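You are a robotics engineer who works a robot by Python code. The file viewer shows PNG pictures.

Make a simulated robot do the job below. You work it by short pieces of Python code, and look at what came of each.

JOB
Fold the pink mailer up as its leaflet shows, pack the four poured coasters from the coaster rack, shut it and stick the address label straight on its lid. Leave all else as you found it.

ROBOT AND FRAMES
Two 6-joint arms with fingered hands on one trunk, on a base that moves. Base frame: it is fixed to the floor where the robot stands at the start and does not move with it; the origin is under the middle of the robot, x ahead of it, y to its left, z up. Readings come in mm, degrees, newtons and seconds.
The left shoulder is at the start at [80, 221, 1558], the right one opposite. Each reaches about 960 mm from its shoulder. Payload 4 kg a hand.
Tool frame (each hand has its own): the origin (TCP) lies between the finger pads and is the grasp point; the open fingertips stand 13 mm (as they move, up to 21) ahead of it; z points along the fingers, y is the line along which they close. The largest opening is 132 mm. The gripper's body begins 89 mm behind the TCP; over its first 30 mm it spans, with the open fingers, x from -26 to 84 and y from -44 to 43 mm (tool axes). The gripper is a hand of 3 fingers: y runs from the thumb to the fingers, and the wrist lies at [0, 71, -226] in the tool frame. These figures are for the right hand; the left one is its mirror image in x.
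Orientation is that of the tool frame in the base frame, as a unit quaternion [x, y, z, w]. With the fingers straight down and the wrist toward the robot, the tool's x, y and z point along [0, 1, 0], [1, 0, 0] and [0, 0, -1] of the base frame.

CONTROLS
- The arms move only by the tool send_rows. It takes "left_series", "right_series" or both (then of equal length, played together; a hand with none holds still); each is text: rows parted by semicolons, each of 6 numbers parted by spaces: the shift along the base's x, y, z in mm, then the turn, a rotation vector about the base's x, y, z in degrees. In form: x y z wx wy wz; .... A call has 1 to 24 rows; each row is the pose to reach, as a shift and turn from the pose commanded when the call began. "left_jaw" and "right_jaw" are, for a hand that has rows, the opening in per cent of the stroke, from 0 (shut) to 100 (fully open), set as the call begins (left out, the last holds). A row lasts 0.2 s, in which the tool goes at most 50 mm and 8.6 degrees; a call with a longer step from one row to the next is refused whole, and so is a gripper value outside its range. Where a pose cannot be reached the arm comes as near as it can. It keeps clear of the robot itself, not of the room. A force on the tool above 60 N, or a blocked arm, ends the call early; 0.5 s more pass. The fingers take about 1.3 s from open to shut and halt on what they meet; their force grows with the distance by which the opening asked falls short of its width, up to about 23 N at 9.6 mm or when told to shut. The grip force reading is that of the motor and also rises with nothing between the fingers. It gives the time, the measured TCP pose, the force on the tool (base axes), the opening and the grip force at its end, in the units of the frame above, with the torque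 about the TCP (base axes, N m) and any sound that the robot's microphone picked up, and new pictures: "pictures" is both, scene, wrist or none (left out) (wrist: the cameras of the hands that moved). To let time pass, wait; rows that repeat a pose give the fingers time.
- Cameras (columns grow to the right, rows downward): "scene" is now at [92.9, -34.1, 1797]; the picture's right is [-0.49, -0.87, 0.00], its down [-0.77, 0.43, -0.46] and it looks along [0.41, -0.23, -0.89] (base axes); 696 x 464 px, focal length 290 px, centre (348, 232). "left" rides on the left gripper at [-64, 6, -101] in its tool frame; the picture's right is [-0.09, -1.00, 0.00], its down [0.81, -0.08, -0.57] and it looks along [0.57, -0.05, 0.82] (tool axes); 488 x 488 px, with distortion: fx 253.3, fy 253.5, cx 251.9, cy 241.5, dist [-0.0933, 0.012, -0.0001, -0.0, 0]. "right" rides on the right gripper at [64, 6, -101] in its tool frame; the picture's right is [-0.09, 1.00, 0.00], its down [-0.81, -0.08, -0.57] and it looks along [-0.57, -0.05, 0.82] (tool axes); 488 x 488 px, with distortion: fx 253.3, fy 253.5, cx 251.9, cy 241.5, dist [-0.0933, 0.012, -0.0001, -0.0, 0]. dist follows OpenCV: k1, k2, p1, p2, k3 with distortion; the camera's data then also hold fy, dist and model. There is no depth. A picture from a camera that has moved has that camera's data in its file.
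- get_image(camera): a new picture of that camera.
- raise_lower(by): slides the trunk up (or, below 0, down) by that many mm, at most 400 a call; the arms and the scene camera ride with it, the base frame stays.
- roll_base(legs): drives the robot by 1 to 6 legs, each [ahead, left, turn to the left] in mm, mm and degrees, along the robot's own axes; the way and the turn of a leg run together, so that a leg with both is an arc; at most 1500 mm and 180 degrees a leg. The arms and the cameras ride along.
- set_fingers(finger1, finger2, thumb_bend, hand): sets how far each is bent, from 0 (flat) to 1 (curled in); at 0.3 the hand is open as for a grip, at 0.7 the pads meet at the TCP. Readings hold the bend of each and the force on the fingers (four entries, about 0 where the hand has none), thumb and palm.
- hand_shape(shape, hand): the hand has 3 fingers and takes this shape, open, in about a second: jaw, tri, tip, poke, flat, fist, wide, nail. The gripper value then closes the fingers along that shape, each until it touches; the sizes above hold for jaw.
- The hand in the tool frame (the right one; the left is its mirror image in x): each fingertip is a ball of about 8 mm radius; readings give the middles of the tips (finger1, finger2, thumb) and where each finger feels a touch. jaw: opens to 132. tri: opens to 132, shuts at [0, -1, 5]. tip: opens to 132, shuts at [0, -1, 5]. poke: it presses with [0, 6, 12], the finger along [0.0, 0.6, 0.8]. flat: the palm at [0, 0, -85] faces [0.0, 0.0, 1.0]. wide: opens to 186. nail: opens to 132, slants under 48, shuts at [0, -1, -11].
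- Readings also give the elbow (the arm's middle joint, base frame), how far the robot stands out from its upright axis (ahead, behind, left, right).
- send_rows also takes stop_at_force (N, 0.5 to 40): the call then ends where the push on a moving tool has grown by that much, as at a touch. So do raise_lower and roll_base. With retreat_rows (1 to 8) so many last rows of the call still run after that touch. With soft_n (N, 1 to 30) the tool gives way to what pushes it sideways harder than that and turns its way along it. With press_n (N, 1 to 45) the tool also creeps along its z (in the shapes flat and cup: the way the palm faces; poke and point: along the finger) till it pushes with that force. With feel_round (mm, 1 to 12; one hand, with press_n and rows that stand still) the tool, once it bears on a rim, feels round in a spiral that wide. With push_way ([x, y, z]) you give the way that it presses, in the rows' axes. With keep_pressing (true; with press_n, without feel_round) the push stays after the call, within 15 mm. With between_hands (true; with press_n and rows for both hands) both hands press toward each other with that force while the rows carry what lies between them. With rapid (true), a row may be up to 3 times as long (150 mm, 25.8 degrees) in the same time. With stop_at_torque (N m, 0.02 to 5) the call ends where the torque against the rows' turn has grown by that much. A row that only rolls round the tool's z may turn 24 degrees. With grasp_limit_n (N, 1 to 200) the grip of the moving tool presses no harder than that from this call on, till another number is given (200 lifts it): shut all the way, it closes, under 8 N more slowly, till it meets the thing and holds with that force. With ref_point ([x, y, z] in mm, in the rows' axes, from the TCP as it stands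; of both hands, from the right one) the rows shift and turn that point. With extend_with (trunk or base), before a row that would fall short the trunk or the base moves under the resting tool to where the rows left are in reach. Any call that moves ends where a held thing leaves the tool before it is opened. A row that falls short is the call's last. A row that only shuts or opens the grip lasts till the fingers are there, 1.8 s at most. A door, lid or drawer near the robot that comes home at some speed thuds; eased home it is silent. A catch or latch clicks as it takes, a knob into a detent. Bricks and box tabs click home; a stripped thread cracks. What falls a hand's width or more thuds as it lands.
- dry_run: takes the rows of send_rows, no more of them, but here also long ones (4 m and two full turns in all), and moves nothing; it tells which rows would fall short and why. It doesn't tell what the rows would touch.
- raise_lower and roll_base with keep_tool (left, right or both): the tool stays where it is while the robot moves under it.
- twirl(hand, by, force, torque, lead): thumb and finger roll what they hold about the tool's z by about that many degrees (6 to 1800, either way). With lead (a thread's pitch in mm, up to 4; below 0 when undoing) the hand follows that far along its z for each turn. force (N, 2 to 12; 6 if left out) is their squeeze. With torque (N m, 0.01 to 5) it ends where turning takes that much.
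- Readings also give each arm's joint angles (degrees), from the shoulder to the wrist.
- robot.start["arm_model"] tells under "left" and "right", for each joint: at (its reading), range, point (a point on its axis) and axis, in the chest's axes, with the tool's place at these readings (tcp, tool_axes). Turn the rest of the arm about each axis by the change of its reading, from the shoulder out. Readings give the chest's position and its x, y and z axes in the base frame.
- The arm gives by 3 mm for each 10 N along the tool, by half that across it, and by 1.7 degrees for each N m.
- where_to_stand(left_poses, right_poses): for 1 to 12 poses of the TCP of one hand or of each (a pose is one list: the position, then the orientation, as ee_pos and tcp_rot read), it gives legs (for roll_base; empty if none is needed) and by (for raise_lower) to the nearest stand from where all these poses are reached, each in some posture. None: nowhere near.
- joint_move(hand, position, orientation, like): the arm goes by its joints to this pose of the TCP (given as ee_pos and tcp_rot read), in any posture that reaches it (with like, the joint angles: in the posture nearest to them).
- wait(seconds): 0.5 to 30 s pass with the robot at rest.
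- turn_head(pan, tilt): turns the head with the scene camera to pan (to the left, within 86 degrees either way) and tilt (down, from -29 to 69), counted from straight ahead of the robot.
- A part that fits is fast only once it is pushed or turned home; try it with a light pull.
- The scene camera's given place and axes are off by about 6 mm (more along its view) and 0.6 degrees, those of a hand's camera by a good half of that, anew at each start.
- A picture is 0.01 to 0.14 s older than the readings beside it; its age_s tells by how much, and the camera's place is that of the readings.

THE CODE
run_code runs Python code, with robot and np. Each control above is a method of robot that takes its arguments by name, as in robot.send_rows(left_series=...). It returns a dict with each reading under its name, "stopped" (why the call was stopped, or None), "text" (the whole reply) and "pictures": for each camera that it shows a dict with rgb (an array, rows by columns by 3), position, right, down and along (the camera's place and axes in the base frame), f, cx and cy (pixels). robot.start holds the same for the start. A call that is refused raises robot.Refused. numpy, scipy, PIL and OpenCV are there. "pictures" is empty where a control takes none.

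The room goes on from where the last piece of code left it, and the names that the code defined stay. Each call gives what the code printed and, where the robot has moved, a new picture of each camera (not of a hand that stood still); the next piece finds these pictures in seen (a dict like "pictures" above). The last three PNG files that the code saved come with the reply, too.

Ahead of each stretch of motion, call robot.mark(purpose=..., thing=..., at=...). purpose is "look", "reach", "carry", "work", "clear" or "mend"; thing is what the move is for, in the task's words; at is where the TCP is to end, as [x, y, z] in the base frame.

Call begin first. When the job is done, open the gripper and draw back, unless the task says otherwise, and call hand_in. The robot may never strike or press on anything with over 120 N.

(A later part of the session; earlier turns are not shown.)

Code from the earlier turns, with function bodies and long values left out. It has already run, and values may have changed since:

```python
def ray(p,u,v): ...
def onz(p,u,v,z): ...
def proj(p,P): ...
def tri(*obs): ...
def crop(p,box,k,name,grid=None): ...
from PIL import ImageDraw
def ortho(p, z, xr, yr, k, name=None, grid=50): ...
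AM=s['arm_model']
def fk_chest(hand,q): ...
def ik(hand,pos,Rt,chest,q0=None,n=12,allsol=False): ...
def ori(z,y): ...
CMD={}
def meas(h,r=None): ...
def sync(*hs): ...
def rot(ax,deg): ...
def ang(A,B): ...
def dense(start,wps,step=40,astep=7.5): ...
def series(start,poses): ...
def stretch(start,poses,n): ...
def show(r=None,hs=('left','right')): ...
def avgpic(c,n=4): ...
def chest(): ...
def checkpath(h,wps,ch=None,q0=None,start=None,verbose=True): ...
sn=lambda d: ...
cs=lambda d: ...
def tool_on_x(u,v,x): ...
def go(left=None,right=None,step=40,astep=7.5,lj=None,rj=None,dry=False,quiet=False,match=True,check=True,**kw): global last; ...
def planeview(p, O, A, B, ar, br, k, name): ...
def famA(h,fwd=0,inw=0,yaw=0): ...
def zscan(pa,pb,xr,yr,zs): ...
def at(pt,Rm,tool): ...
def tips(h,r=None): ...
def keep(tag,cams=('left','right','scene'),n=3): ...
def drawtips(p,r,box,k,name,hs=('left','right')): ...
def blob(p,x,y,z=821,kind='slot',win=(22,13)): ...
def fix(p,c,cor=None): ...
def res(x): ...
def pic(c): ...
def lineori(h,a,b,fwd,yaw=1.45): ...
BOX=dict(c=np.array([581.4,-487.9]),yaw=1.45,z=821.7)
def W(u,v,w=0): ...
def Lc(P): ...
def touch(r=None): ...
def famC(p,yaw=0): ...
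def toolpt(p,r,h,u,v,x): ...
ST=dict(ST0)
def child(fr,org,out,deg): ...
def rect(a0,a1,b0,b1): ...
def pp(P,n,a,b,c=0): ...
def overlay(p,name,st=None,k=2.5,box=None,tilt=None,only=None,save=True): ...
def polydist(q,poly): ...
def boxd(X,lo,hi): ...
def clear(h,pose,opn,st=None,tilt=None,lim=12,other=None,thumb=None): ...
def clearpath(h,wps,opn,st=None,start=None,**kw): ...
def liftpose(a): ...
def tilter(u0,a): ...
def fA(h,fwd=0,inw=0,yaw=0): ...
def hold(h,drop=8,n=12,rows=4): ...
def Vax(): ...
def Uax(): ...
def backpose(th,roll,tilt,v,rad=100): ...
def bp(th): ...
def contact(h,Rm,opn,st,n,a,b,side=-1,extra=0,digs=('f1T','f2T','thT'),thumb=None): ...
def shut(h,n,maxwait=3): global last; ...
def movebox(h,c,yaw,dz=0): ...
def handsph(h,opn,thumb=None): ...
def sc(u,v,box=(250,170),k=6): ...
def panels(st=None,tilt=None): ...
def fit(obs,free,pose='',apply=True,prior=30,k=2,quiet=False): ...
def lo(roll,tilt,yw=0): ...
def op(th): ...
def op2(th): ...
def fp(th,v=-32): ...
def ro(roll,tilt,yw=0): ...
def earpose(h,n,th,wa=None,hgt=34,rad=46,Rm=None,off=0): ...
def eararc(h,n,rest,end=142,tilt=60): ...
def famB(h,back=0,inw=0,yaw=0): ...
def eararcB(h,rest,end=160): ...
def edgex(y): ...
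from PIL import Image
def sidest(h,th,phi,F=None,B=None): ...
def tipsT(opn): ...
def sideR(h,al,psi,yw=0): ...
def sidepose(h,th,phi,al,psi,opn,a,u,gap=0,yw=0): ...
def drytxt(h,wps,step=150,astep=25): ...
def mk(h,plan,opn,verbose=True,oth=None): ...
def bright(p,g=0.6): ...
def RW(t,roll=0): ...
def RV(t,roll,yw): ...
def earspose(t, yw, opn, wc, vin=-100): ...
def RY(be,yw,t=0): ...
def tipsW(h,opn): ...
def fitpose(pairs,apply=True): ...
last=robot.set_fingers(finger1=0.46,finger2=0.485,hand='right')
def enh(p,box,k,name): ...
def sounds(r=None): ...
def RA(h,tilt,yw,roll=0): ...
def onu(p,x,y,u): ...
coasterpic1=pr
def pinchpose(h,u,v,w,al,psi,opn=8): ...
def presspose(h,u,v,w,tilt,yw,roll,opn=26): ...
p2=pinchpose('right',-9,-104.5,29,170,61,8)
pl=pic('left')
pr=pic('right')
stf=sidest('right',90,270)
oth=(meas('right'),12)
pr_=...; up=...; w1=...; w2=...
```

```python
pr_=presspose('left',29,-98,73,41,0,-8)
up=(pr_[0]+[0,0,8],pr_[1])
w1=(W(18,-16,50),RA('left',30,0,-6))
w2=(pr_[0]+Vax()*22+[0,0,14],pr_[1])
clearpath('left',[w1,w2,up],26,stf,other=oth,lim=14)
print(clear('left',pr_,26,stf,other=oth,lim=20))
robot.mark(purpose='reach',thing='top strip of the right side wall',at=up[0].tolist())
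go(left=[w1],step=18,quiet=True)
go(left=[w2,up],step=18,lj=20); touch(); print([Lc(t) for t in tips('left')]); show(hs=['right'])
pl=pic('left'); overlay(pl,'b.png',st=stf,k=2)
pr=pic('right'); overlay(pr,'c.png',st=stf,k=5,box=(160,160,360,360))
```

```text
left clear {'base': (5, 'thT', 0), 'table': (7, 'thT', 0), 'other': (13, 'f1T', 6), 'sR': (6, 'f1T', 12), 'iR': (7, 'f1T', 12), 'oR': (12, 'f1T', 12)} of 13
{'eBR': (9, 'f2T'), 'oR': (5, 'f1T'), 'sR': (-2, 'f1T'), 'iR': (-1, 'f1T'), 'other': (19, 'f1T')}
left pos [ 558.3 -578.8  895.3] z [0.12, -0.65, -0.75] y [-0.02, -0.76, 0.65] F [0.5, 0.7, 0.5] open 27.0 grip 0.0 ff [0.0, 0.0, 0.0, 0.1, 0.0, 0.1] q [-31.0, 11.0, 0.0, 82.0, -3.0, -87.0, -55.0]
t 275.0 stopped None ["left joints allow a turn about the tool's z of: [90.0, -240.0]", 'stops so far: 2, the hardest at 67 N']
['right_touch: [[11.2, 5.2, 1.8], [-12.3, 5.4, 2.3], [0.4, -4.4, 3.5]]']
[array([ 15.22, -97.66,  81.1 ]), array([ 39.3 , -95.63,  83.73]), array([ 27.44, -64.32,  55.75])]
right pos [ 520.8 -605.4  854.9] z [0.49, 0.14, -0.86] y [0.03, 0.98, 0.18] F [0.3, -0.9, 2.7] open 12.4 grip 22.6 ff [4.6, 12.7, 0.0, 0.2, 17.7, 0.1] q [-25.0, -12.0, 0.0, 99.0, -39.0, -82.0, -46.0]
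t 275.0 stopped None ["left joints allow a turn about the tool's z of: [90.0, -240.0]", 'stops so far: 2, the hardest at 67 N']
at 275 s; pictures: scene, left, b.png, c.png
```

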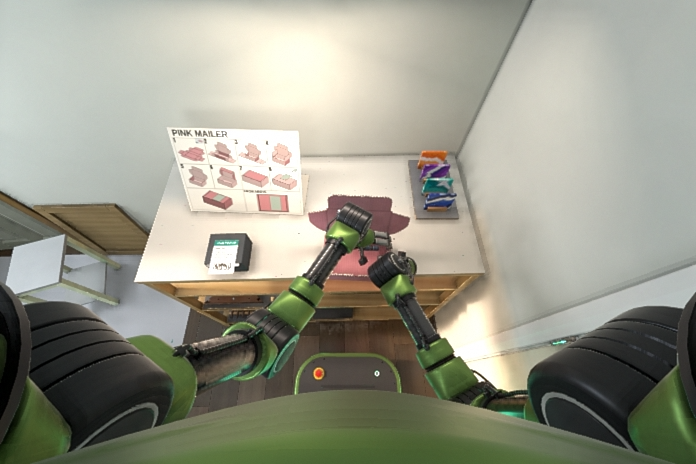

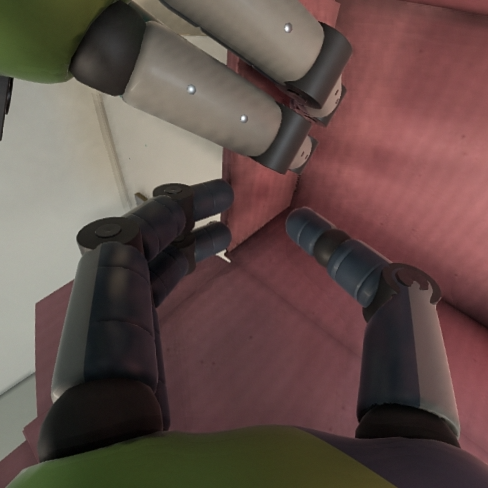

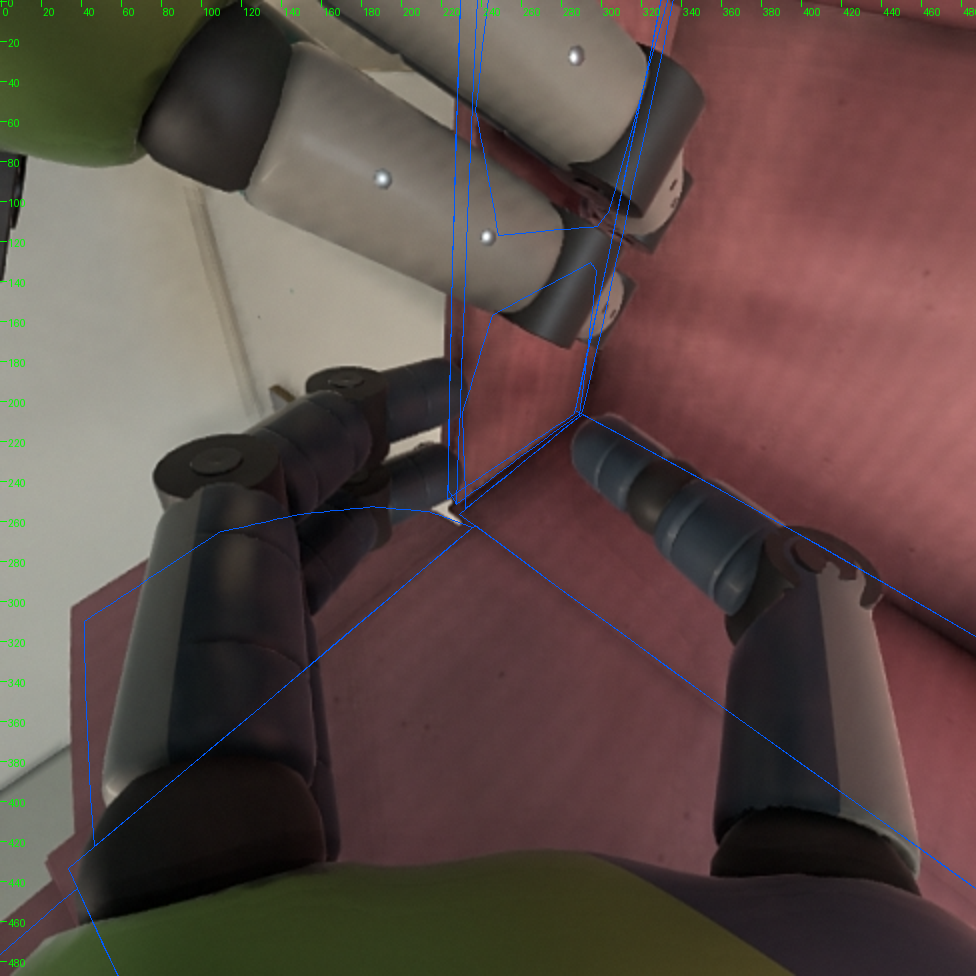

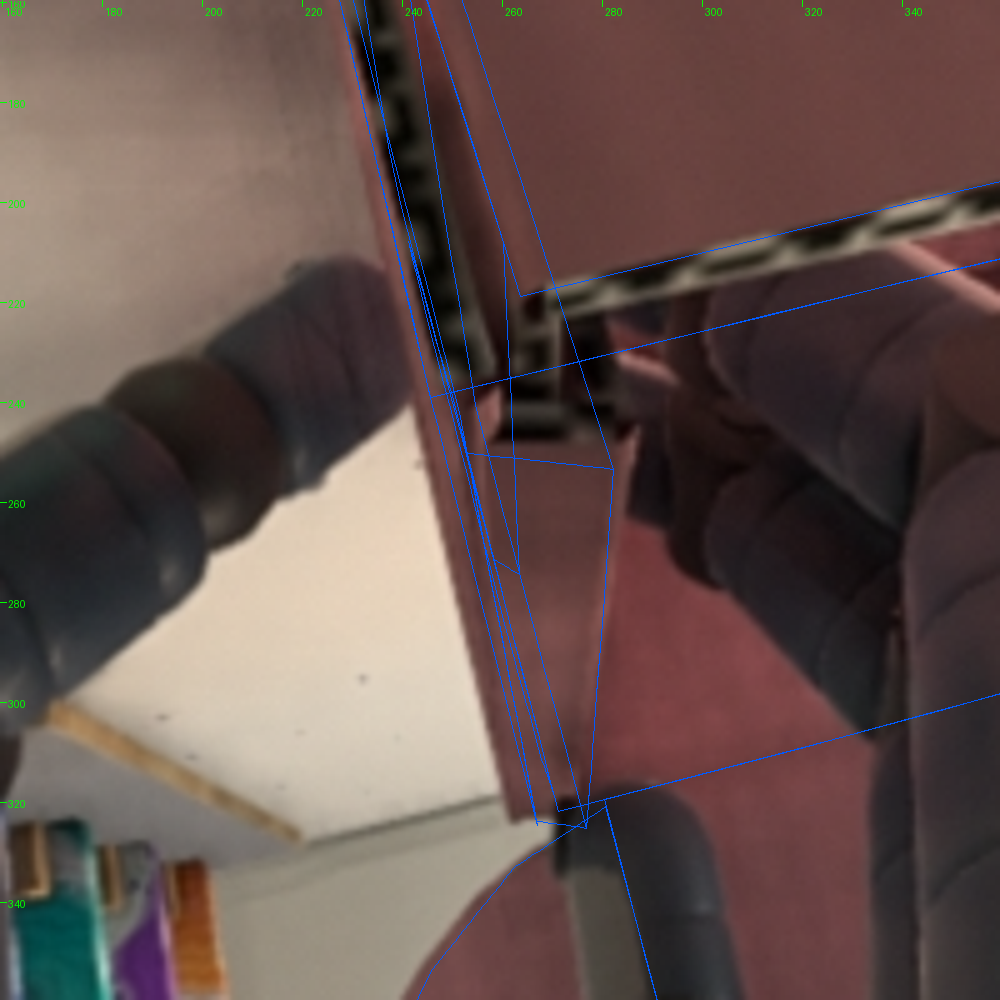

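```python
sync('left')
robot.mark(purpose='work',thing='tabs of the right side wall',at=(CMD['left'][0]+[0,0,-4]).tolist())
go(right=[(None,None),(None,None)],grasp_limit_n=10,rj=1,check=False); print(sounds())
p,Rm=CMD['left']
go(left=[(p+[0,0,-2]-Vax()*1.0,Rm),(None,None),(None,None),(None,None),(None,None)],press_n=26,push_way=(np.array([0,0,-1.])+Vax()*0.12).tolist(),keep_pressing=True); print(sounds()); touch(); print([Lc(t) for t in tips('left')]); show(hs=['right'])
pl=pic('left'); overlay(pl,'b.png',st=stf,k=2)
pr=pic('right'); overlay(pr,'c.png',st=stf,k=5,box=(160,160,360,360))
```

```text
right pos [ 520.6 -605.4  855. ] z [0.49, 0.14, -0.86] y [0.03, 0.98, 0.18] F [0.0, -1.3, 3.6] open 11.3 grip 10.2 ff [0.3, 7.5, 0.0, 0.0, 8.4, 0.1] q [-25.0, -12.0, 0.0, 99.0, -39.0, -82.0, -46.0]
t 276.0 stopped None ["right joints allow a turn about the tool's z of: [240.0, -90.0]", 'stops so far: 2, the hardest at 67 N']
[]
left pos [ 558.4 -578.3  881.7] z [0.12, -0.67, -0.73] y [-0.03, -0.74, 0.67] F [-3.9, 1.4, 21.3] open 29.5 grip 0.1 ff [22.9, 0.0, 0.0, 0.0, 0.1, 0.0] q [-30.0, 11.0, 0.0, 79.0, -1.0, -83.0, -56.0]
t 277.7 stopped None ["left joints allow a turn about the tool's z of: [90.0, -240.0]", 'heard: click, click', 'stops so far: 2, the hardest at 67 N']
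['heard: click, click']
['left_touch: [[-13.9, 31.7, 15.1], -, -]', 'right_touch: [[12.5, 2.9, 2.6], [-12.0, 2.4, 2.9], [-0.1, -6.1, 4.2]]']
[array([  15.1 , -106.84,   74.88]), array([ 39.22, -94.89,  70.68]), array([ 27.67, -64.34,  41.75])]
right pos [ 520.4 -607.   855.6] z [0.49, 0.14, -0.86] y [0.03, 0.98, 0.17] F [0.5, -5.9, 2.7] open 11.9 grip 10.1 ff [0.5, 3.5, 0.1, 0.1, 8.7, 0.1] q [-25.0, -12.0, 0.0, 99.0, -39.0, -82.0, -46.0]
t 277.7 stopped None ["left joints allow a turn about the tool's z of: [90.0, -240.0]", 'heard: click, click', 'stops so far: 2, the hardest at 67 N']
at 278 s; pictures: scene, left, b.png, c.png
```

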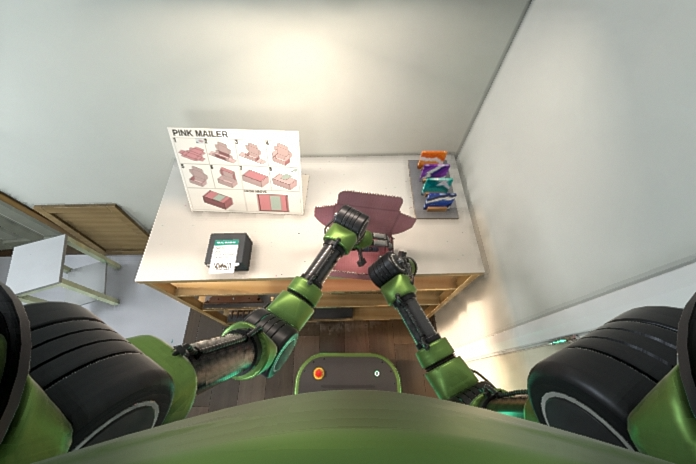

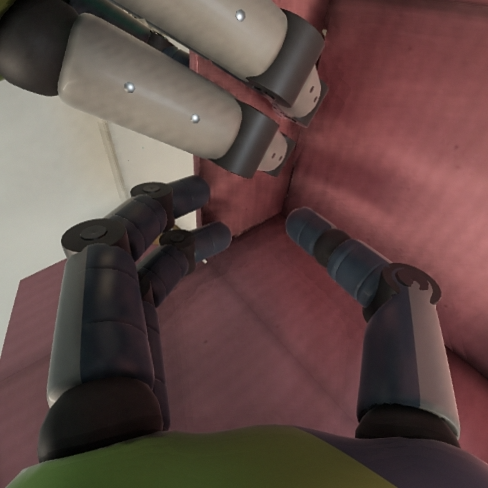

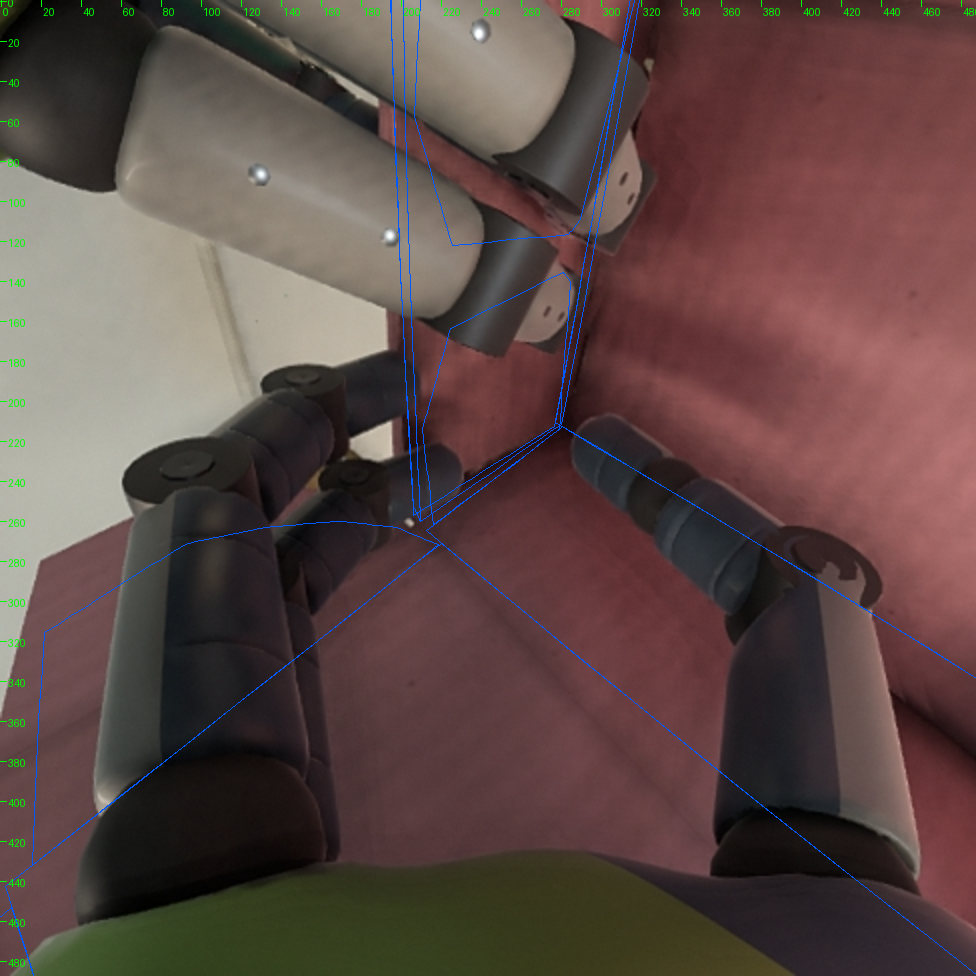

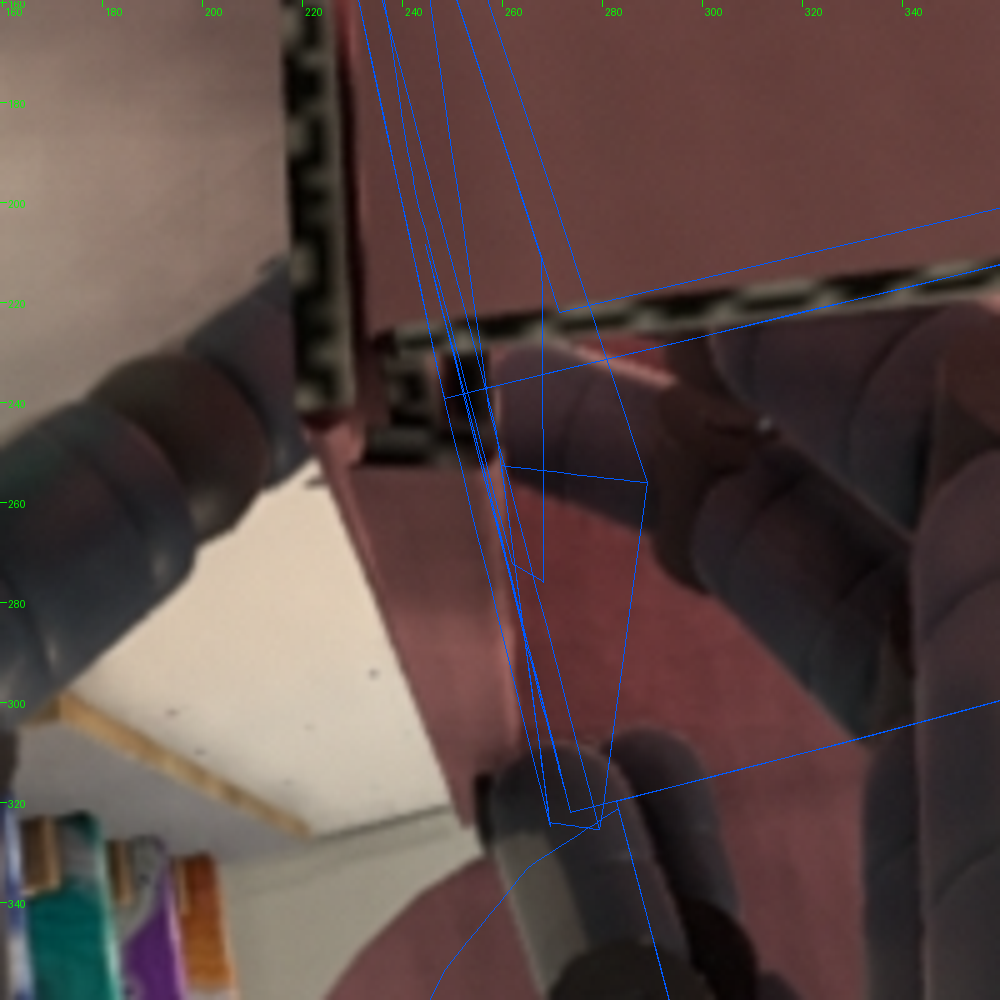

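```python
p,Rm=CMD['left']
robot.mark(purpose='clear',thing='right side wall',at=(p+[0,20,60]).tolist())
go(left=[(p+[0,0,16],Rm,4),(p+[0,0,60]+Vax()*25,Rm,20)]); sync('left'); print(sounds()); show(hs=['right']); touch(); print([Lc(t) for t in tips('right')])
ST.update(oR=90,sR=78,iR=102,eFR=90,eBR=90)
ps=pic('scene'); overlay(ps,'a.png',k=6,box=(250,170,450,320))
pl=pic('left'); overlay(pl,'b.png',k=2)
pr=pic('right'); overlay(pr,'c.png',k=2)
```

```text
left pos [ 558.6 -552.7  933.2] z [0.12, -0.65, -0.75] y [-0.02, -0.76, 0.65] F [0.5, -0.5, 0.0] open 26.5 grip 0.1 ff [0.1, 0.0, 0.0, 0.0, 0.0, 0.1] q [-28.0, 9.0, 0.0, 91.0, -2.0, -94.0, -58.0]
t 279.6 stopped None ["left joints allow a turn about the tool's z of: [100.0, -240.0]", 'stops so far: 2, the hardest at 67 N']
[]
right pos [ 519.2 -605.7  855.5] z [0.49, 0.14, -0.86] y [0.03, 0.98, 0.18] F [0.3, 0.6, 3.0] open 11.7 grip 9.6 ff [2.2, 5.4, 0.0, 0.1, 7.5, 0.0] q [-25.0, -12.0, 0.0, 99.0, -39.0, -82.0, -46.0]
t 279.6 stopped None ["left joints allow a turn about the tool's z of: [100.0, -240.0]", 'stops so far: 2, the hardest at 67 N']
['right_touch: [[10.9, 5.3, 2.3], [-11.8, 6.0, 2.7], [0.3, -5.9, 4.0]]']
[array([-21.03, -93.15,  26.74]), array([  0.12, -94.97,  37.31]), array([  -9.82, -116.35,   28.59])]
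at 280 s; pictures: scene, left, a.png, b.png, c.png
```

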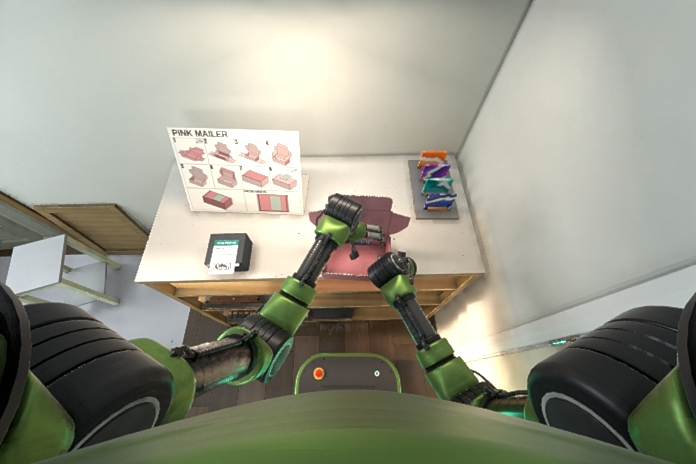

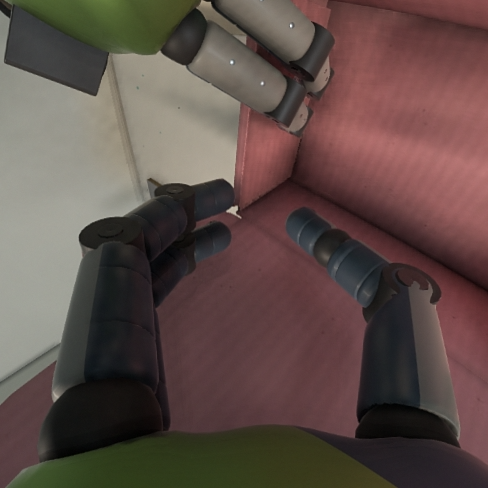

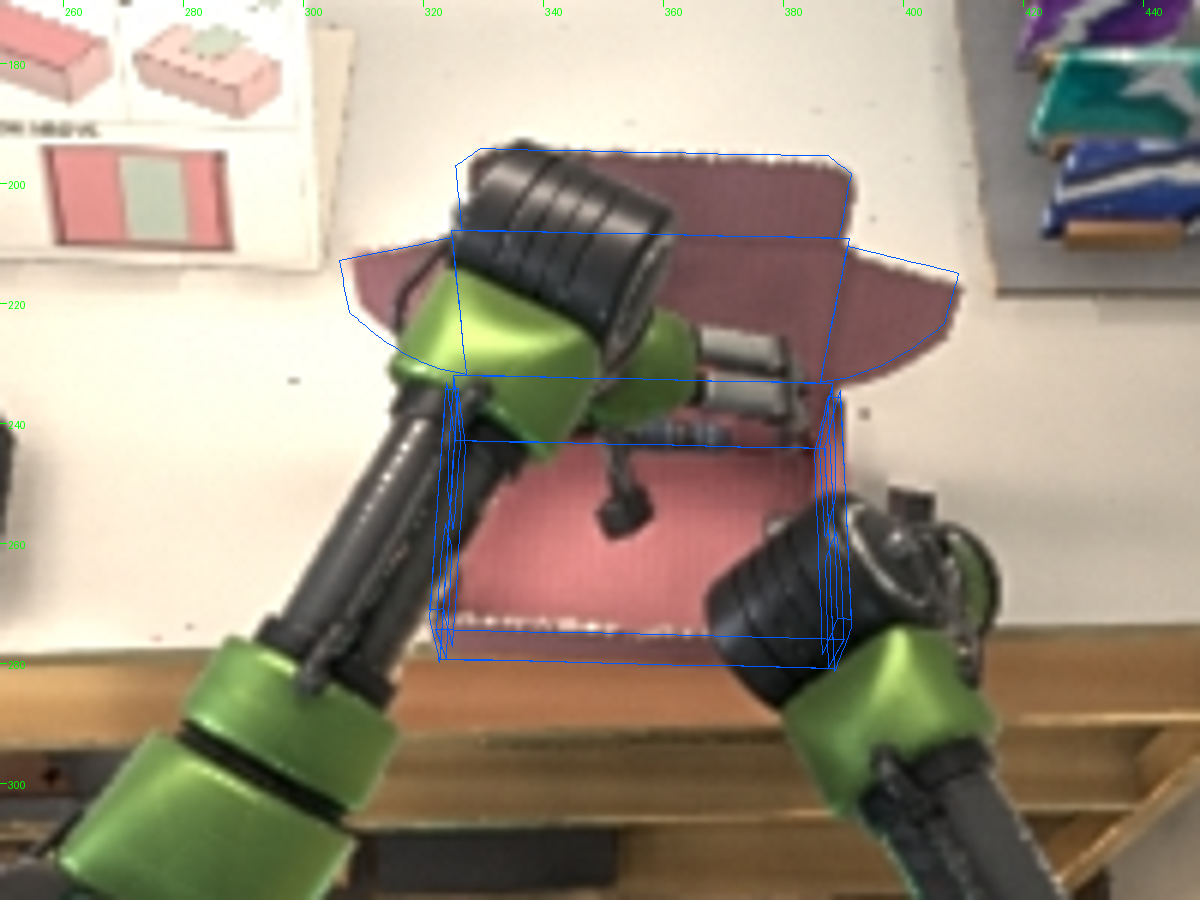

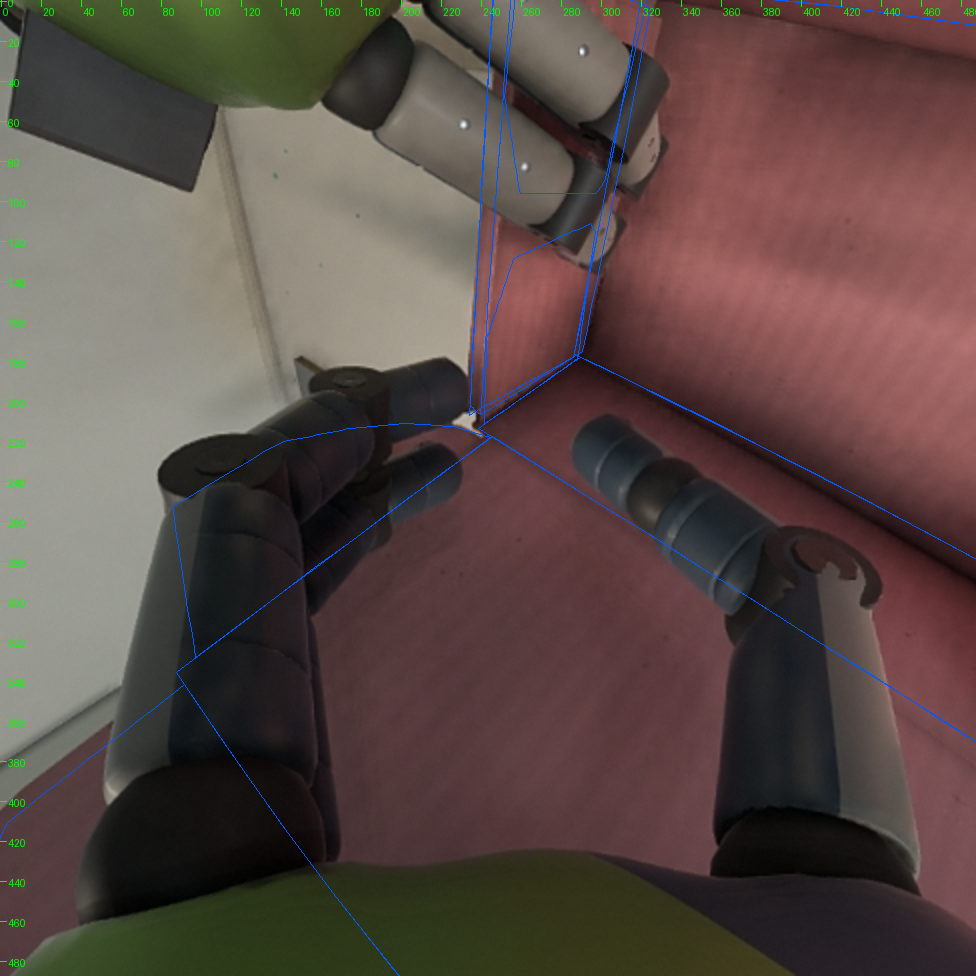

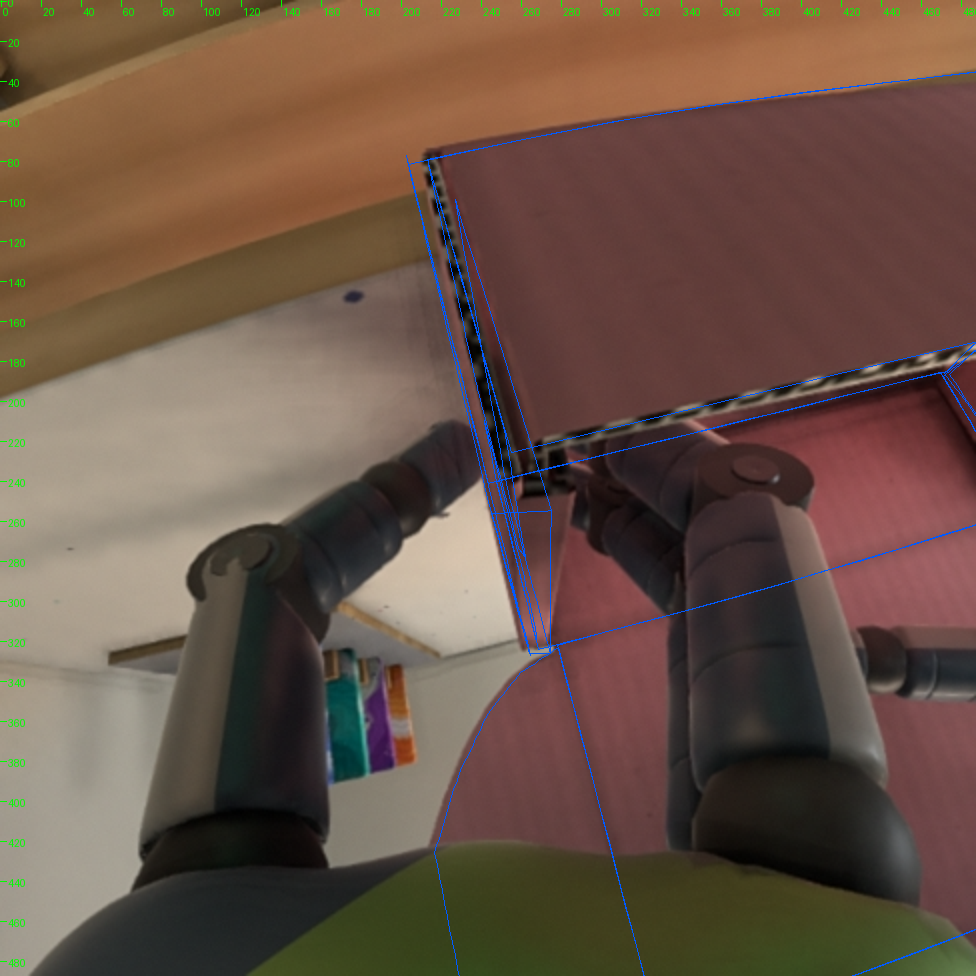

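```python
S1=avgpic('scene'); R1=avgpic('right')
def zoom(p,box,k,name,g=1.0,pts=None,lines=None,grid=10):
    a=p['rgb'][box[1]:box[3],box[0]:box[2]].astype(float)
    a=255*np.clip(a/255,0,1)**g
    im=Image.fromarray(a.astype(np.uint8)).resize((a.shape[1]*k,a.shape[0]*k),Image.BICUBIC); dr=ImageDraw.Draw(im)
    for x in range(-(-box[0]//grid)*grid,box[2],grid): X=(x-box[0]+.5)*k; dr.line([X,0,X,8],fill=(0,255,0)); dr.text((X+2,8),str(x),fill=(0,255,0))
    for y in range(-(-box[1]//grid)*grid,box[3],grid): Y=(y-box[1]+.5)*k; dr.line([0,Y,8,Y],fill=(0,255,0)); dr.text((10,Y-4),str(y),fill=(0,255,0))
    for L in (lines or []):
        L=np.array(L,float); X=np.concatenate([np.linspace(a_,b_,8) for a_,b_ in zip(L[:-1],L[1:])])
        uv=(proj(p,X)-box[:2]+.5)*k; dr.line([tuple(q) for q in uv],fill=(255,255,0))
    for q in (pts if pts is not None else []):
        uv=(proj(p,np.array([q],float))[0]-box[:2]+.5)*k; dr.ellipse([uv[0]-3,uv[1]-3,uv[0]+3,uv[1]+3],outline=(255,0,0))
    im.save(name)
zoom(S1,(400,140,470,225),12,'a.png',0.8)
zoom(R1,(140,300,230,400),10,'b.png',0.7)
Image.fromarray(coasterpic1['rgb']).resize((976,976)).save('c.png'); print(coasterpic1['position'],S1['position'],R1['position'])
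print(last['text'])
```

```text
[ 325.04 -698.08  919.91] [ 161.  -472.4 1734.1] [ 412.29 -603.74  915.81]
clock: 279.6
left_ee_pos: [558.6, -552.7, 933.2]
left_tcp_rot: [0.935, 0.012, 0.061, 0.348]
left_force: [0.5, -0.5, 0.0]
left_moment: [0.0, -0.04, -0.03]
left_opening: 26.5
left_grip_force: 0.1
left_shape: jaw
left_bend: [0.62, 0.62, 0.62]
left_finger forces: [0.1, 0.0, 0.0, 0.0, 0.0, 0.1]
left_fingertips: [[-12.2, 21.3, 5.5], [12.1, 20.6, 5.0], [0.3, -21.4, 4.2]]
left_joint angles: [-28.2, 8.9, 0.0, 90.6, -2.5, -93.8, -58.3]
left_elbow: [226.7, -297.8, 1129.3]
right_ee_pos: [519.2, -605.7, 855.5]
right_tcp_rot: [0.036, 0.964, 0.083, 0.249]
right_force: [0.3, 0.6, 3.0]
right_moment: [-0.05, -0.02, 0.03]
right_opening: 11.7
right_grip_force: 9.6
right_shape: wide
right_bend: [0.69, 0.68, 0.67]
right_finger forces: [2.2, 5.4, 0.0, 0.1, 7.5, 0.0]
right_fingertips: [[12.2, 11.4, 2.9], [-11.5, 11.5, 3.7], [-0.5, -11.1, 3.1]]
right_touch: [[10.9, 5.3, 2.3], [-11.8, 6.0, 2.7], [0.3, -5.9, 4.0]]
right_joint angles: [-25.2, -12.1, 0.0, 98.8, -39.2, -81.7, -46.3]
right_elbow: [104.0, -709.4, 1120.4]
left joints allow a turn about the tool's z of: [100.0, -240.0]
trunk travel left (down, up): [-748.0, 92.0]
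robot x, y, heading: [60.5, -469.8, -0.1]
stands out: [530.0, 290.0, 318.0, 316.0]
chest position: [63.9, -472.7, 1494.6]
chest axes: [[1.0, -0.0022, -0.0014], [0.0022, 1.0, 0.0001], [0.0014, -0.0001, 1.0]]
head pan, tilt: [-0.1, 61.9]
stops so far: 2, the hardest at 67 N
at 280 s; pictures: a.png, b.png, c.png
```

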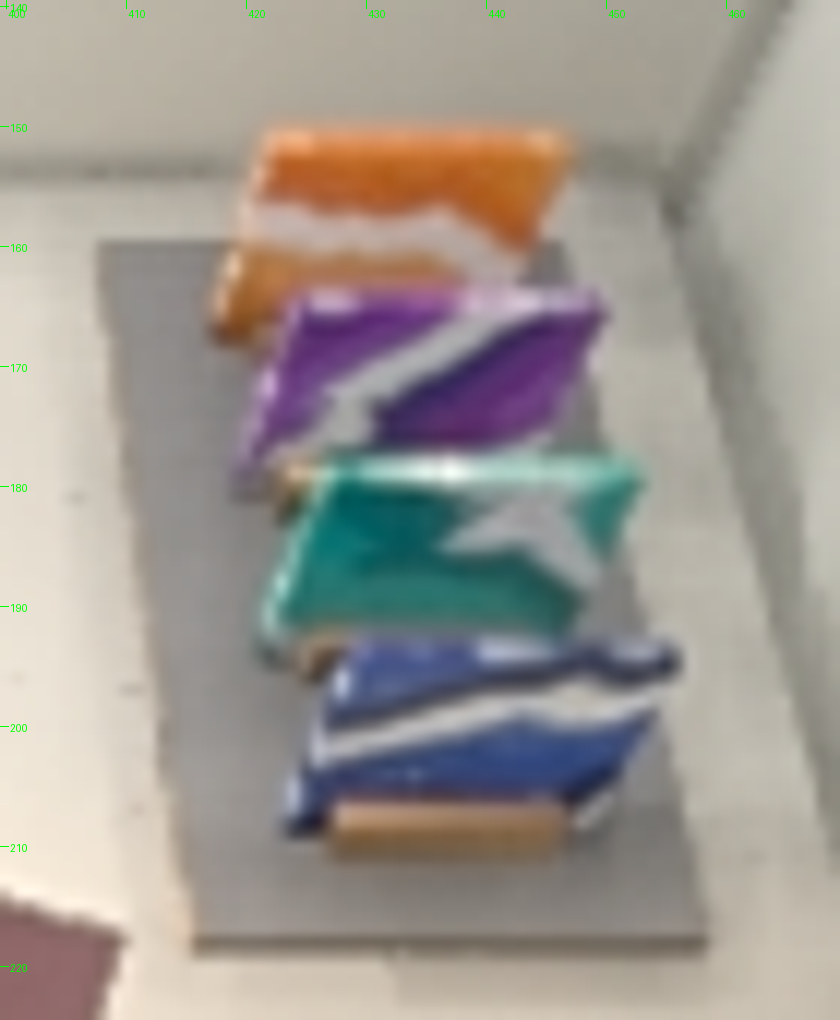

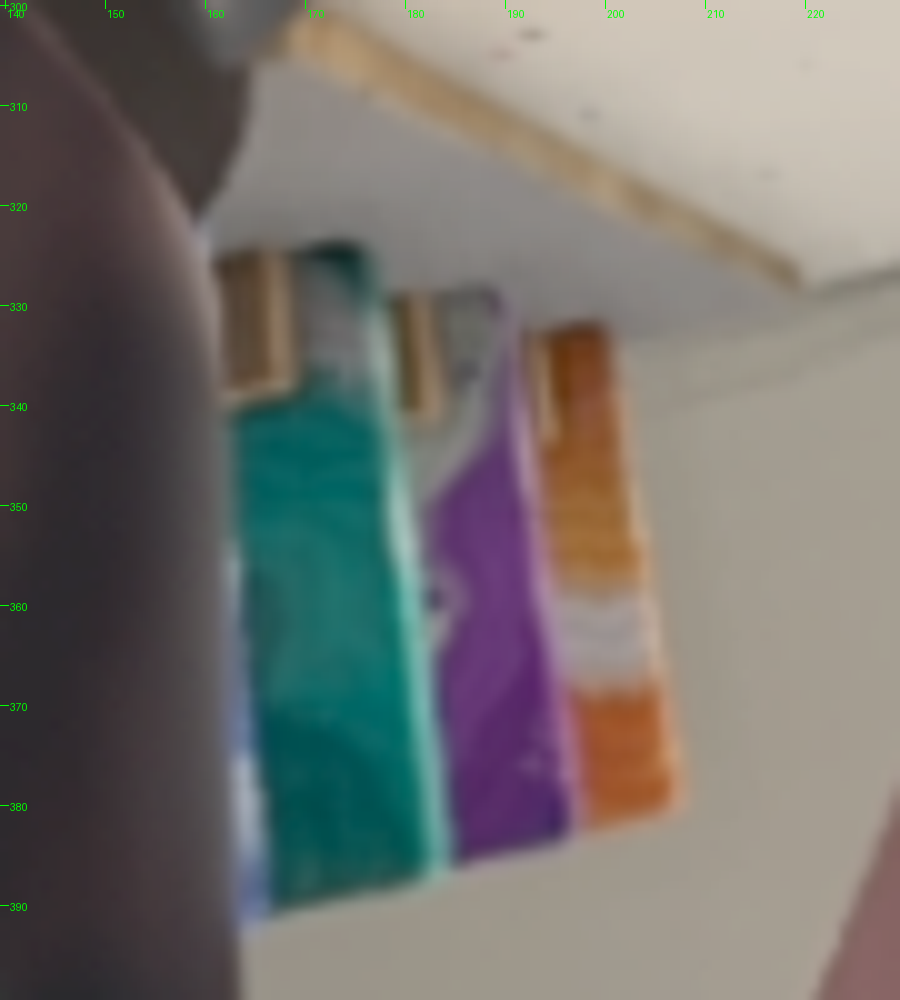

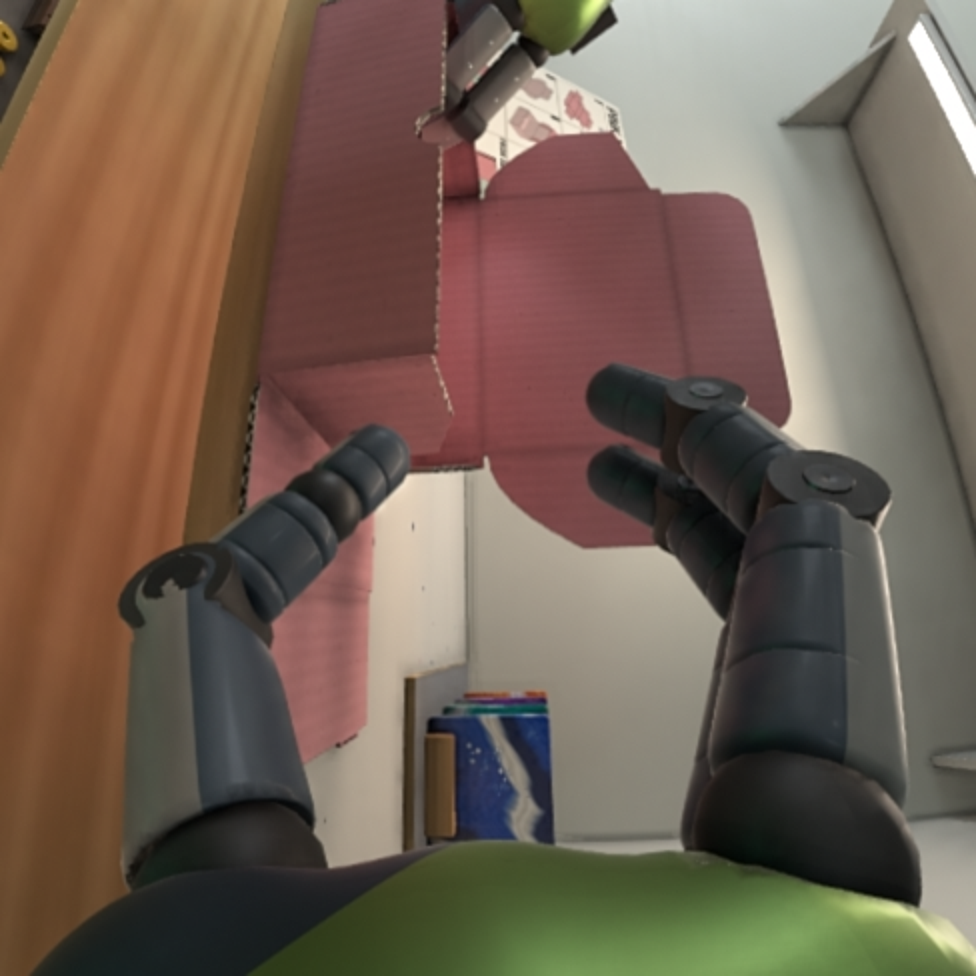

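```python
obs={'blue':((428,193.7),(456,194.3),(423.5,209),(166,392),None),'teal':((426.5,178),(453,178.3),(421,195),(184,387),(176.5,324)),'purple':((424,164),(450,164.3),(419,181),(197.5,383.5),(190.3,328.5)),'orange':((421.5,150.5),(447.5,151),(417,168),(208,380),(200,332))}
for n,(TL,TR,BL,rT,rB) in obs.items():
    X,e=tri((S1,*TL),(R1,*rT)); print(n,'TL',X.round(1),e,'TR',onz(S1,*TR,X[2]).round(1), end=' ')
    if rB: Y,e=tri((S1,*BL),(R1,*rB)); print('BL',Y.round(1),e)
    else: print(onz(S1,*BL,828))
for q in ((415.5,217.5),(458.5,217.5),(407.5,159.5),(446.5,159.5)): print(onz(S1,*q,828).round(0))
print(AM['right'])
```

```text
blue TL [ 740.8 -747.9  920.8] [0.6, 0.6] TR [ 738.2 -842.6  920.8] [ 738.42 -753.03  828.  ]
teal TL [ 808.8 -750.9  920.4] [0.3, 0.3] TR [ 807.1 -844.4  920.4] BL [ 800.5 -749.4  829.8] [1.6, 1.6]
purple TL [ 872.7 -750.4  920.4] [0.1, 0.1] TR [ 870.9 -844.6  920.4] BL [ 867.5 -749.8  828.8] [1.7, 1.7]
orange TL [ 939.1 -750.   919.1] [0.1, 0.1] TR [ 936.3 -846.7  919.1] BL [ 933.2 -750.7  827.7] [0.8, 0.8]
[ 702. -719.  828.]
[ 701. -876.  828.]
[ 977. -718.  828.]
[ 977. -877.  828.]
{'at': [61.92, 11.13, 0.0, 80.34, -36.72, -108.76, -68.67], 'range': [[-107.0, 107.0], [-66.0, 124.0], [0.0, 0.0], [2.0, 147.0], [-164.0, 164.0], [-115.0, 115.0], [-172.0, 172.0]], 'point': [[76.0, -219.3, 104.1], [76.2, -219.4, 0.5], [86.7, -238.7, -109.8], [128.7, -316.4, -359.9], [180.7, -413.9, -394.8], [290.1, -619.0, -388.4], [245.3, -619.1, -442.2]], 'axis': [[0.0024, -0.0009, -1.0], [-0.8823, -0.4706, -0.0017], [0.0, 0.0, 0.0], [-0.8823, -0.4706, -0.0017], [0.4704, -0.882, 0.0276], [-0.7159, -0.3631, 0.5963], [-0.6398, -0.0008, -0.7686]], 'slides': [False, False, False, False, False, False, False], 'tcp': [220.3, -619.2, -614.2], 'tool_axes': [[0.0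, 1.0, -0.001], [1.0, 0.0, 0.0039], [0.0039, -0.001, -1.0]]}
at 280 s; pictures: none, as the robot has not moved
```

```python
def pickR(a,yw=0): return rot([0,0,1],yw)@ori([cs(a),0,-sn(a)],[0,-1,0])
def placeR(a,yw=0): return rot([0,0,1],yw)@ori([sn(a),0,-cs(a)],[0,1,0])
print(pickR(15).round(2))
for ch in ([144,-473,1400],[144,-473,1330],[144,-540,1400],[144,-540,1330],[104,-520,1330]):
    print('chest',ch)
    for x in (680,738,936):
        s=ik('right',[x,-797,892],pickR(15),ch,allsol=True,n=14); print('  pick',x,[q.round().tolist() for e,q in s])
    for bx,by in ((590,-500),(620,-520)):
        s=ik('right',[bx-12,by,835],placeR(15),ch,allsol=True,n=14); print('  place',bx,by,[q.round().tolist() for e,q in s])
```

```text
[[ 0.26  0.    0.97]
 [ 0.   -1.    0.  ]
 [ 0.97  0.   -0.26]]
chest [144, -473, 1400]
  pick 680 [[36.0, -12.0, 0.0, 95.0, 80.0, -76.0, 6.0]]
  pick 738 [[30.0, -4.0, 0.0, 88.0, 80.0, -71.0, 7.0], [30.0, -4.0, 0.0, 88.0, -100.0, 71.0, -172.0]]
  pick 936 [[19.0, 29.0, 0.0, 44.0, 87.0, -59.0, -4.0]]
  place 590 -500 [[-41.0, 3.0, 0.0, 98.0, 138.0, 114.0, 124.0], [-41.0, 3.0, 0.0, 98.0, -42.0, -114.0, -56.0]]
  place 620 -520 [[-37.0, 4.0, 0.0, 96.0, -43.0, -111.0, -60.0], [-37.0, 4.0, 0.0, 96.0, 137.0, 111.0, 120.0]]
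chest [144, -473, 1330]
  pick 680 [[36.0, -13.0, 0.0, 108.0, 77.0, -78.0, 18.0], [36.0, -13.0, 0.0, 108.0, -103.0, 78.0, -162.0]]
  pick 738 [[30.0, -5.0, 0.0, 101.0, -104.0, 73.0, -160.0], [30.0, -5.0, 0.0, 101.0, 76.0, -73.0, 20.0]]
  pick 936 [[19.0, 24.0, 0.0, 63.0, 78.0, -60.0, 13.0], [19.0, 24.0, 0.0, 63.0, -102.0, 60.0, -167.0]]
  place 590 -500 []
  place 620 -520 []
chest [144, -540, 1400]
  pick 680 [[24.0, -17.0, 0.0, 99.0, 81.0, -64.0, 7.0], [24.0, -17.0, 0.0, 100.0, -100.0, 64.0, -172.0]]
  pick 738 [[20.0, -9.0, 0.0, 92.0, 80.0, -60.0, 9.0], [20.0, -9.0, 0.0, 92.0, -100.0, 60.0, -171.0]]
  pick 936 [[12.0, 24.0, 0.0, 51.0, 87.0, -52.0, -0.0]]
  place 590 -500 []
  place 620 -520 [[-43.0, 11.0, 0.0, 88.0, 139.0, 114.0, 127.0], [-43.0, 11.0, 0.0, 88.0, -41.0, -114.0, -53.0]]
chest [144, -540, 1330]
  pick 680 [[24.0, -18.0, 0.0, 112.0, 76.0, -67.0, 20.0], [24.0, -18.0, 0.0, 112.0, -104.0, 67.0, -160.0]]
  pick 738 [[20.0, -10.0, 0.0, 105.0, -106.0, 63.0, -158.0], [20.0, -10.0, 0.0, 105.0, 74.0, -63.0, 22.0]]
  pick 936 [[12.0, 21.0, 0.0, 68.0, -104.0, 54.0, -163.0], [12.0, 21.0, 0.0, 68.0, 76.0, -54.0, 17.0]]
  place 590 -500 []
  place 620 -520 []
chest [104, -520, 1330]
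  pick 680 [[24.0, -11.0, 0.0, 107.0, -105.0, 67.0, -159.0], [24.0, -11.0, 0.0, 107.0, 75.0, -67.0, 21.0]]
  pick 738 [[21.0, -3.0, 0.0, 99.0, -106.0, 64.0, -158.0], [21.0, -3.0, 0.0, 99.0, 74.0, -64.0, 22.0]]
  pick 936 [[13.0, 29.0, 0.0, 55.0, 80.0, -54.0, 11.0], [13.0, 29.0, 0.0, 55.0, -100.0, 54.0, -169.0]]
  place 590 -500 []
  place 620 -520 []
at 280 s; pictures: none, as the robot has not moved
```

```python
def q_of(h,p,Rm,ch,q0):
    e,q=ik(h,p,Rm,ch,q0=q0); return round(e,1),q.round().astype(int).tolist()
for ch in ([144,-473,1440],[144,-473,1470],[124,-473,1420],[64,-473,1400],[64,-473,1350]):
    print('chest',ch,'far',q_of('right',[938,-797,895],pickR(15),ch,[19,29,0,44,87,-59,-4]),'far lifted',q_of('right',[930,-797,935],pickR(15),ch,[19,29,0,44,87,-59,-4]))
    for bx,by,yw in ((575,-500,0),(590,-540,0),(620,-540,0),(590,-540,-8),(590,-540,8)):
        print('  place',bx,by,yw,[q_of('right',[bx-12,by,z],placeR(15,yw),ch,[-41,3,0,98,-42,-110,-56]) for z in (835,930)])
```

```text
chest [144, -473, 1440] far (np.float64(0.0), [19, 38, 0, 19, 96, -59, -22]) far lifted (np.float64(0.0), [20, 27, 0, 47, 86, -59, -2])
  place 575 -500 0 [(np.float64(0.0), [-43, 1, 0, 93, -40, -110, -50]), (np.float64(21.8), [-42, -1, 0, 110, -44, -115, -62])]
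  place 590 -540 0 [(np.float64(0.0), [-37, -1, 0, 96, -41, -106, -55]), (np.float64(9.2), [-36, -1, 0, 111, -45, -115, -67])]
  place 620 -540 0 [(np.float64(0.0), [-34, 2, 0, 91, -41, -104, -57]), (np.float64(2.5), [-34, 3, 0, 106, -45, -115, -69])]
  place 590 -540 -8 [(np.float64(0.0), [-37, 1, 0, 93, -40, -111, -49]), (np.float64(25.8), [-36, -2, 0, 110, -43, -115, -60])]
  place 590 -540 8 [(np.float64(0.0), [-37, -3, 0, 98, -42, -101, -62]), (np.float64(0.0), [-37, -2, 0, 112, -45, -112, -73])]
chest [144, -473, 1470] far (np.float64(15.1), [19, 40, 0, 12, 99, -57, -26]) far lifted (np.float64(0.0), [20, 31, 0, 34, 91, -59, -12])
  place 575 -500 0 [(np.float64(0.0), [-43, 1, 0, 88, -39, -106, -47]), (np.float64(10.4), [-42, 0, 0, 105, -43, -115, -58])]
  place 590 -540 0 [(np.float64(0.0), [-37, -1, 0, 90, -40, -103, -52]), (np.float64(0.0), [-37, -1, 0, 106, -44, -114, -63])]
  place 620 -540 0 [(np.float64(0.0), [-34, 3, 0, 86, -41, -101, -54]), (np.float64(0.0), [-34, 3, 0, 102, -44, -112, -65])]
  place 590 -540 -8 [(np.float64(0.0), [-37, 1, 0, 88, -39, -107, -46]), (np.float64(14.5), [-36, -1, 0, 105, -42, -115, -57])]
  place 590 -540 8 [(np.float64(0.0), [-37, -3, 0, 92, -42, -97, -58]), (np.float64(0.0), [-37, -3, 0, 108, -44, -109, -70])]
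chest [124, -473, 1420] far (np.float64(0.0), [19, 42, 0, 16, 96, -58, -21]) far lifted (np.float64(0.0), [19, 30, 0, 46, 85, -58, 0])
  place 575 -500 0 [(np.float64(0.0), [-41, 3, 0, 94, -41, -111, -54]), (np.float64(24.5), [-40, 1, 0, 110, -45, -115, -66])]
  place 590 -540 0 [(np.float64(0.0), [-35, 1, 0, 96, -42, -108, -59]), (np.float64(12.2), [-35, 1, 0, 111, -46, -115, -71])]
  place 620 -540 0 [(np.float64(0.0), [-33, 5, 0, 92, -42, -105, -60]), (np.float64(5.4), [-32, 6, 0, 106, -46, -115, -72])]
  place 590 -540 -8 [(np.float64(0.0), [-35, 3, 0, 94, -41, -113, -52]), (np.float64(29.1), [-34, 1, 0, 111, -45, -115, -64])]
  place 590 -540 8 [(np.float64(0.0), [-35, -1, 0, 98, -43, -102, -65]), (np.float64(0.0), [-35, 1, 0, 112, -46, -113, -77])]
chest [64, -473, 1400] far (np.float64(26.3), [16, 48, 0, 12, 95, -52, -17]) far lifted (np.float64(2.1), [17, 50, 0, 12, 95, -56, -16])
  place 575 -500 0 [(np.float64(0.0), [-36, 10, 0, 88, -42, -109, -59]), (np.float64(17.1), [-35, 11, 0, 103, -46, -115, -71])]
  place 590 -540 0 [(np.float64(0.0), [-31, 9, 0, 90, -43, -106, -64]), (np.float64(5.7), [-30, 11, 0, 103, -47, -115, -75])]
  place 620 -540 0 [(np.float64(0.0), [-29, 13, 0, 85, -43, -104, -64]), (np.float64(0.0), [-29, 15, 0, 98, -46, -114, -75])]
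  place 590 -540 -8 [(np.float64(0.0), [-31, 11, 0, 87, -42, -111, -57]), (np.float64(23.2), [-30, 10, 0, 103, -46, -115, -69])]
  place 590 -540 8 [(np.float64(0.0), [-30, 7, 0, 92, -43, -100, -70]), (np.float64(0.0), [-30, 10, 0, 105, -46, -112, -81])]
chest [64, -473, 1350] far (np.float64(2.7), [17, 51, 0, 12, 94, -56, -15]) far lifted (np.float64(0.0), [17, 39, 0, 42, 82, -57, 7])
  place 575 -500 0 [(np.float64(0.0), [-36, 11, 0, 95, -44, -115, -65]), (np.float64(35.2), [-35, 11, 0, 110, -49, -115, -77])]
  place 590 -540 0 [(np.float64(0.0), [-31, 10, 0, 97, -45, -112, -70]), (np.float64(23.9), [-30, 11, 0, 110, -49, -115, -81])]
  place 620 -540 0 [(np.float64(0.0), [-29, 14, 0, 92, -44, -109, -70]), (np.float64(16.4), [-28, 16, 0, 104, -48, -115, -81])]
  place 590 -540 -8 [(np.float64(5.8), [-30, 11, 0, 95, -44, -115, -63]), (np.float64(41.3), [-30, 10, 0, 110, -49, -115, -75])]
  place 590 -540 8 [(np.float64(0.0), [-30, 8, 0, 100, -44, -106, -76]), (np.float64(6.7), [-30, 12, 0, 111, -48, -115, -88])]
at 280 s; pictures: none, as the robot has not moved
```

```python
def boxmove(pose,c_new,yaw_new):
    Rz=rot([0,0,1],yaw_new-BOX['yaw']); c0=np.r_[BOX['c'],0]; c1=np.r_[c_new,0]
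    return (Rz@(pose[0]-c0)+c1,Rz@pose[1])
tgt=boxmove(CMD['right'],[597,-515],6)
tgt=(tgt[0]+[0,0,1.5],tgt[1])
lp=(np.array([470,-330,1030.]),RA('left',20,0,-15))
l1=(np.array([530,-500,985.]),RA('left',33,0,-11))
clearpath('left',[l1,lp],26,other=(meas('right'),12),lim=25)
print(drytxt('left',[l1,lp]),drytxt('right',[tgt]),tgt[0])
```

```text
left clear {} of 27
every row is in reach every row is in reach [ 596.92 -620.5   856.79]
at 280 s; pictures: scene
```

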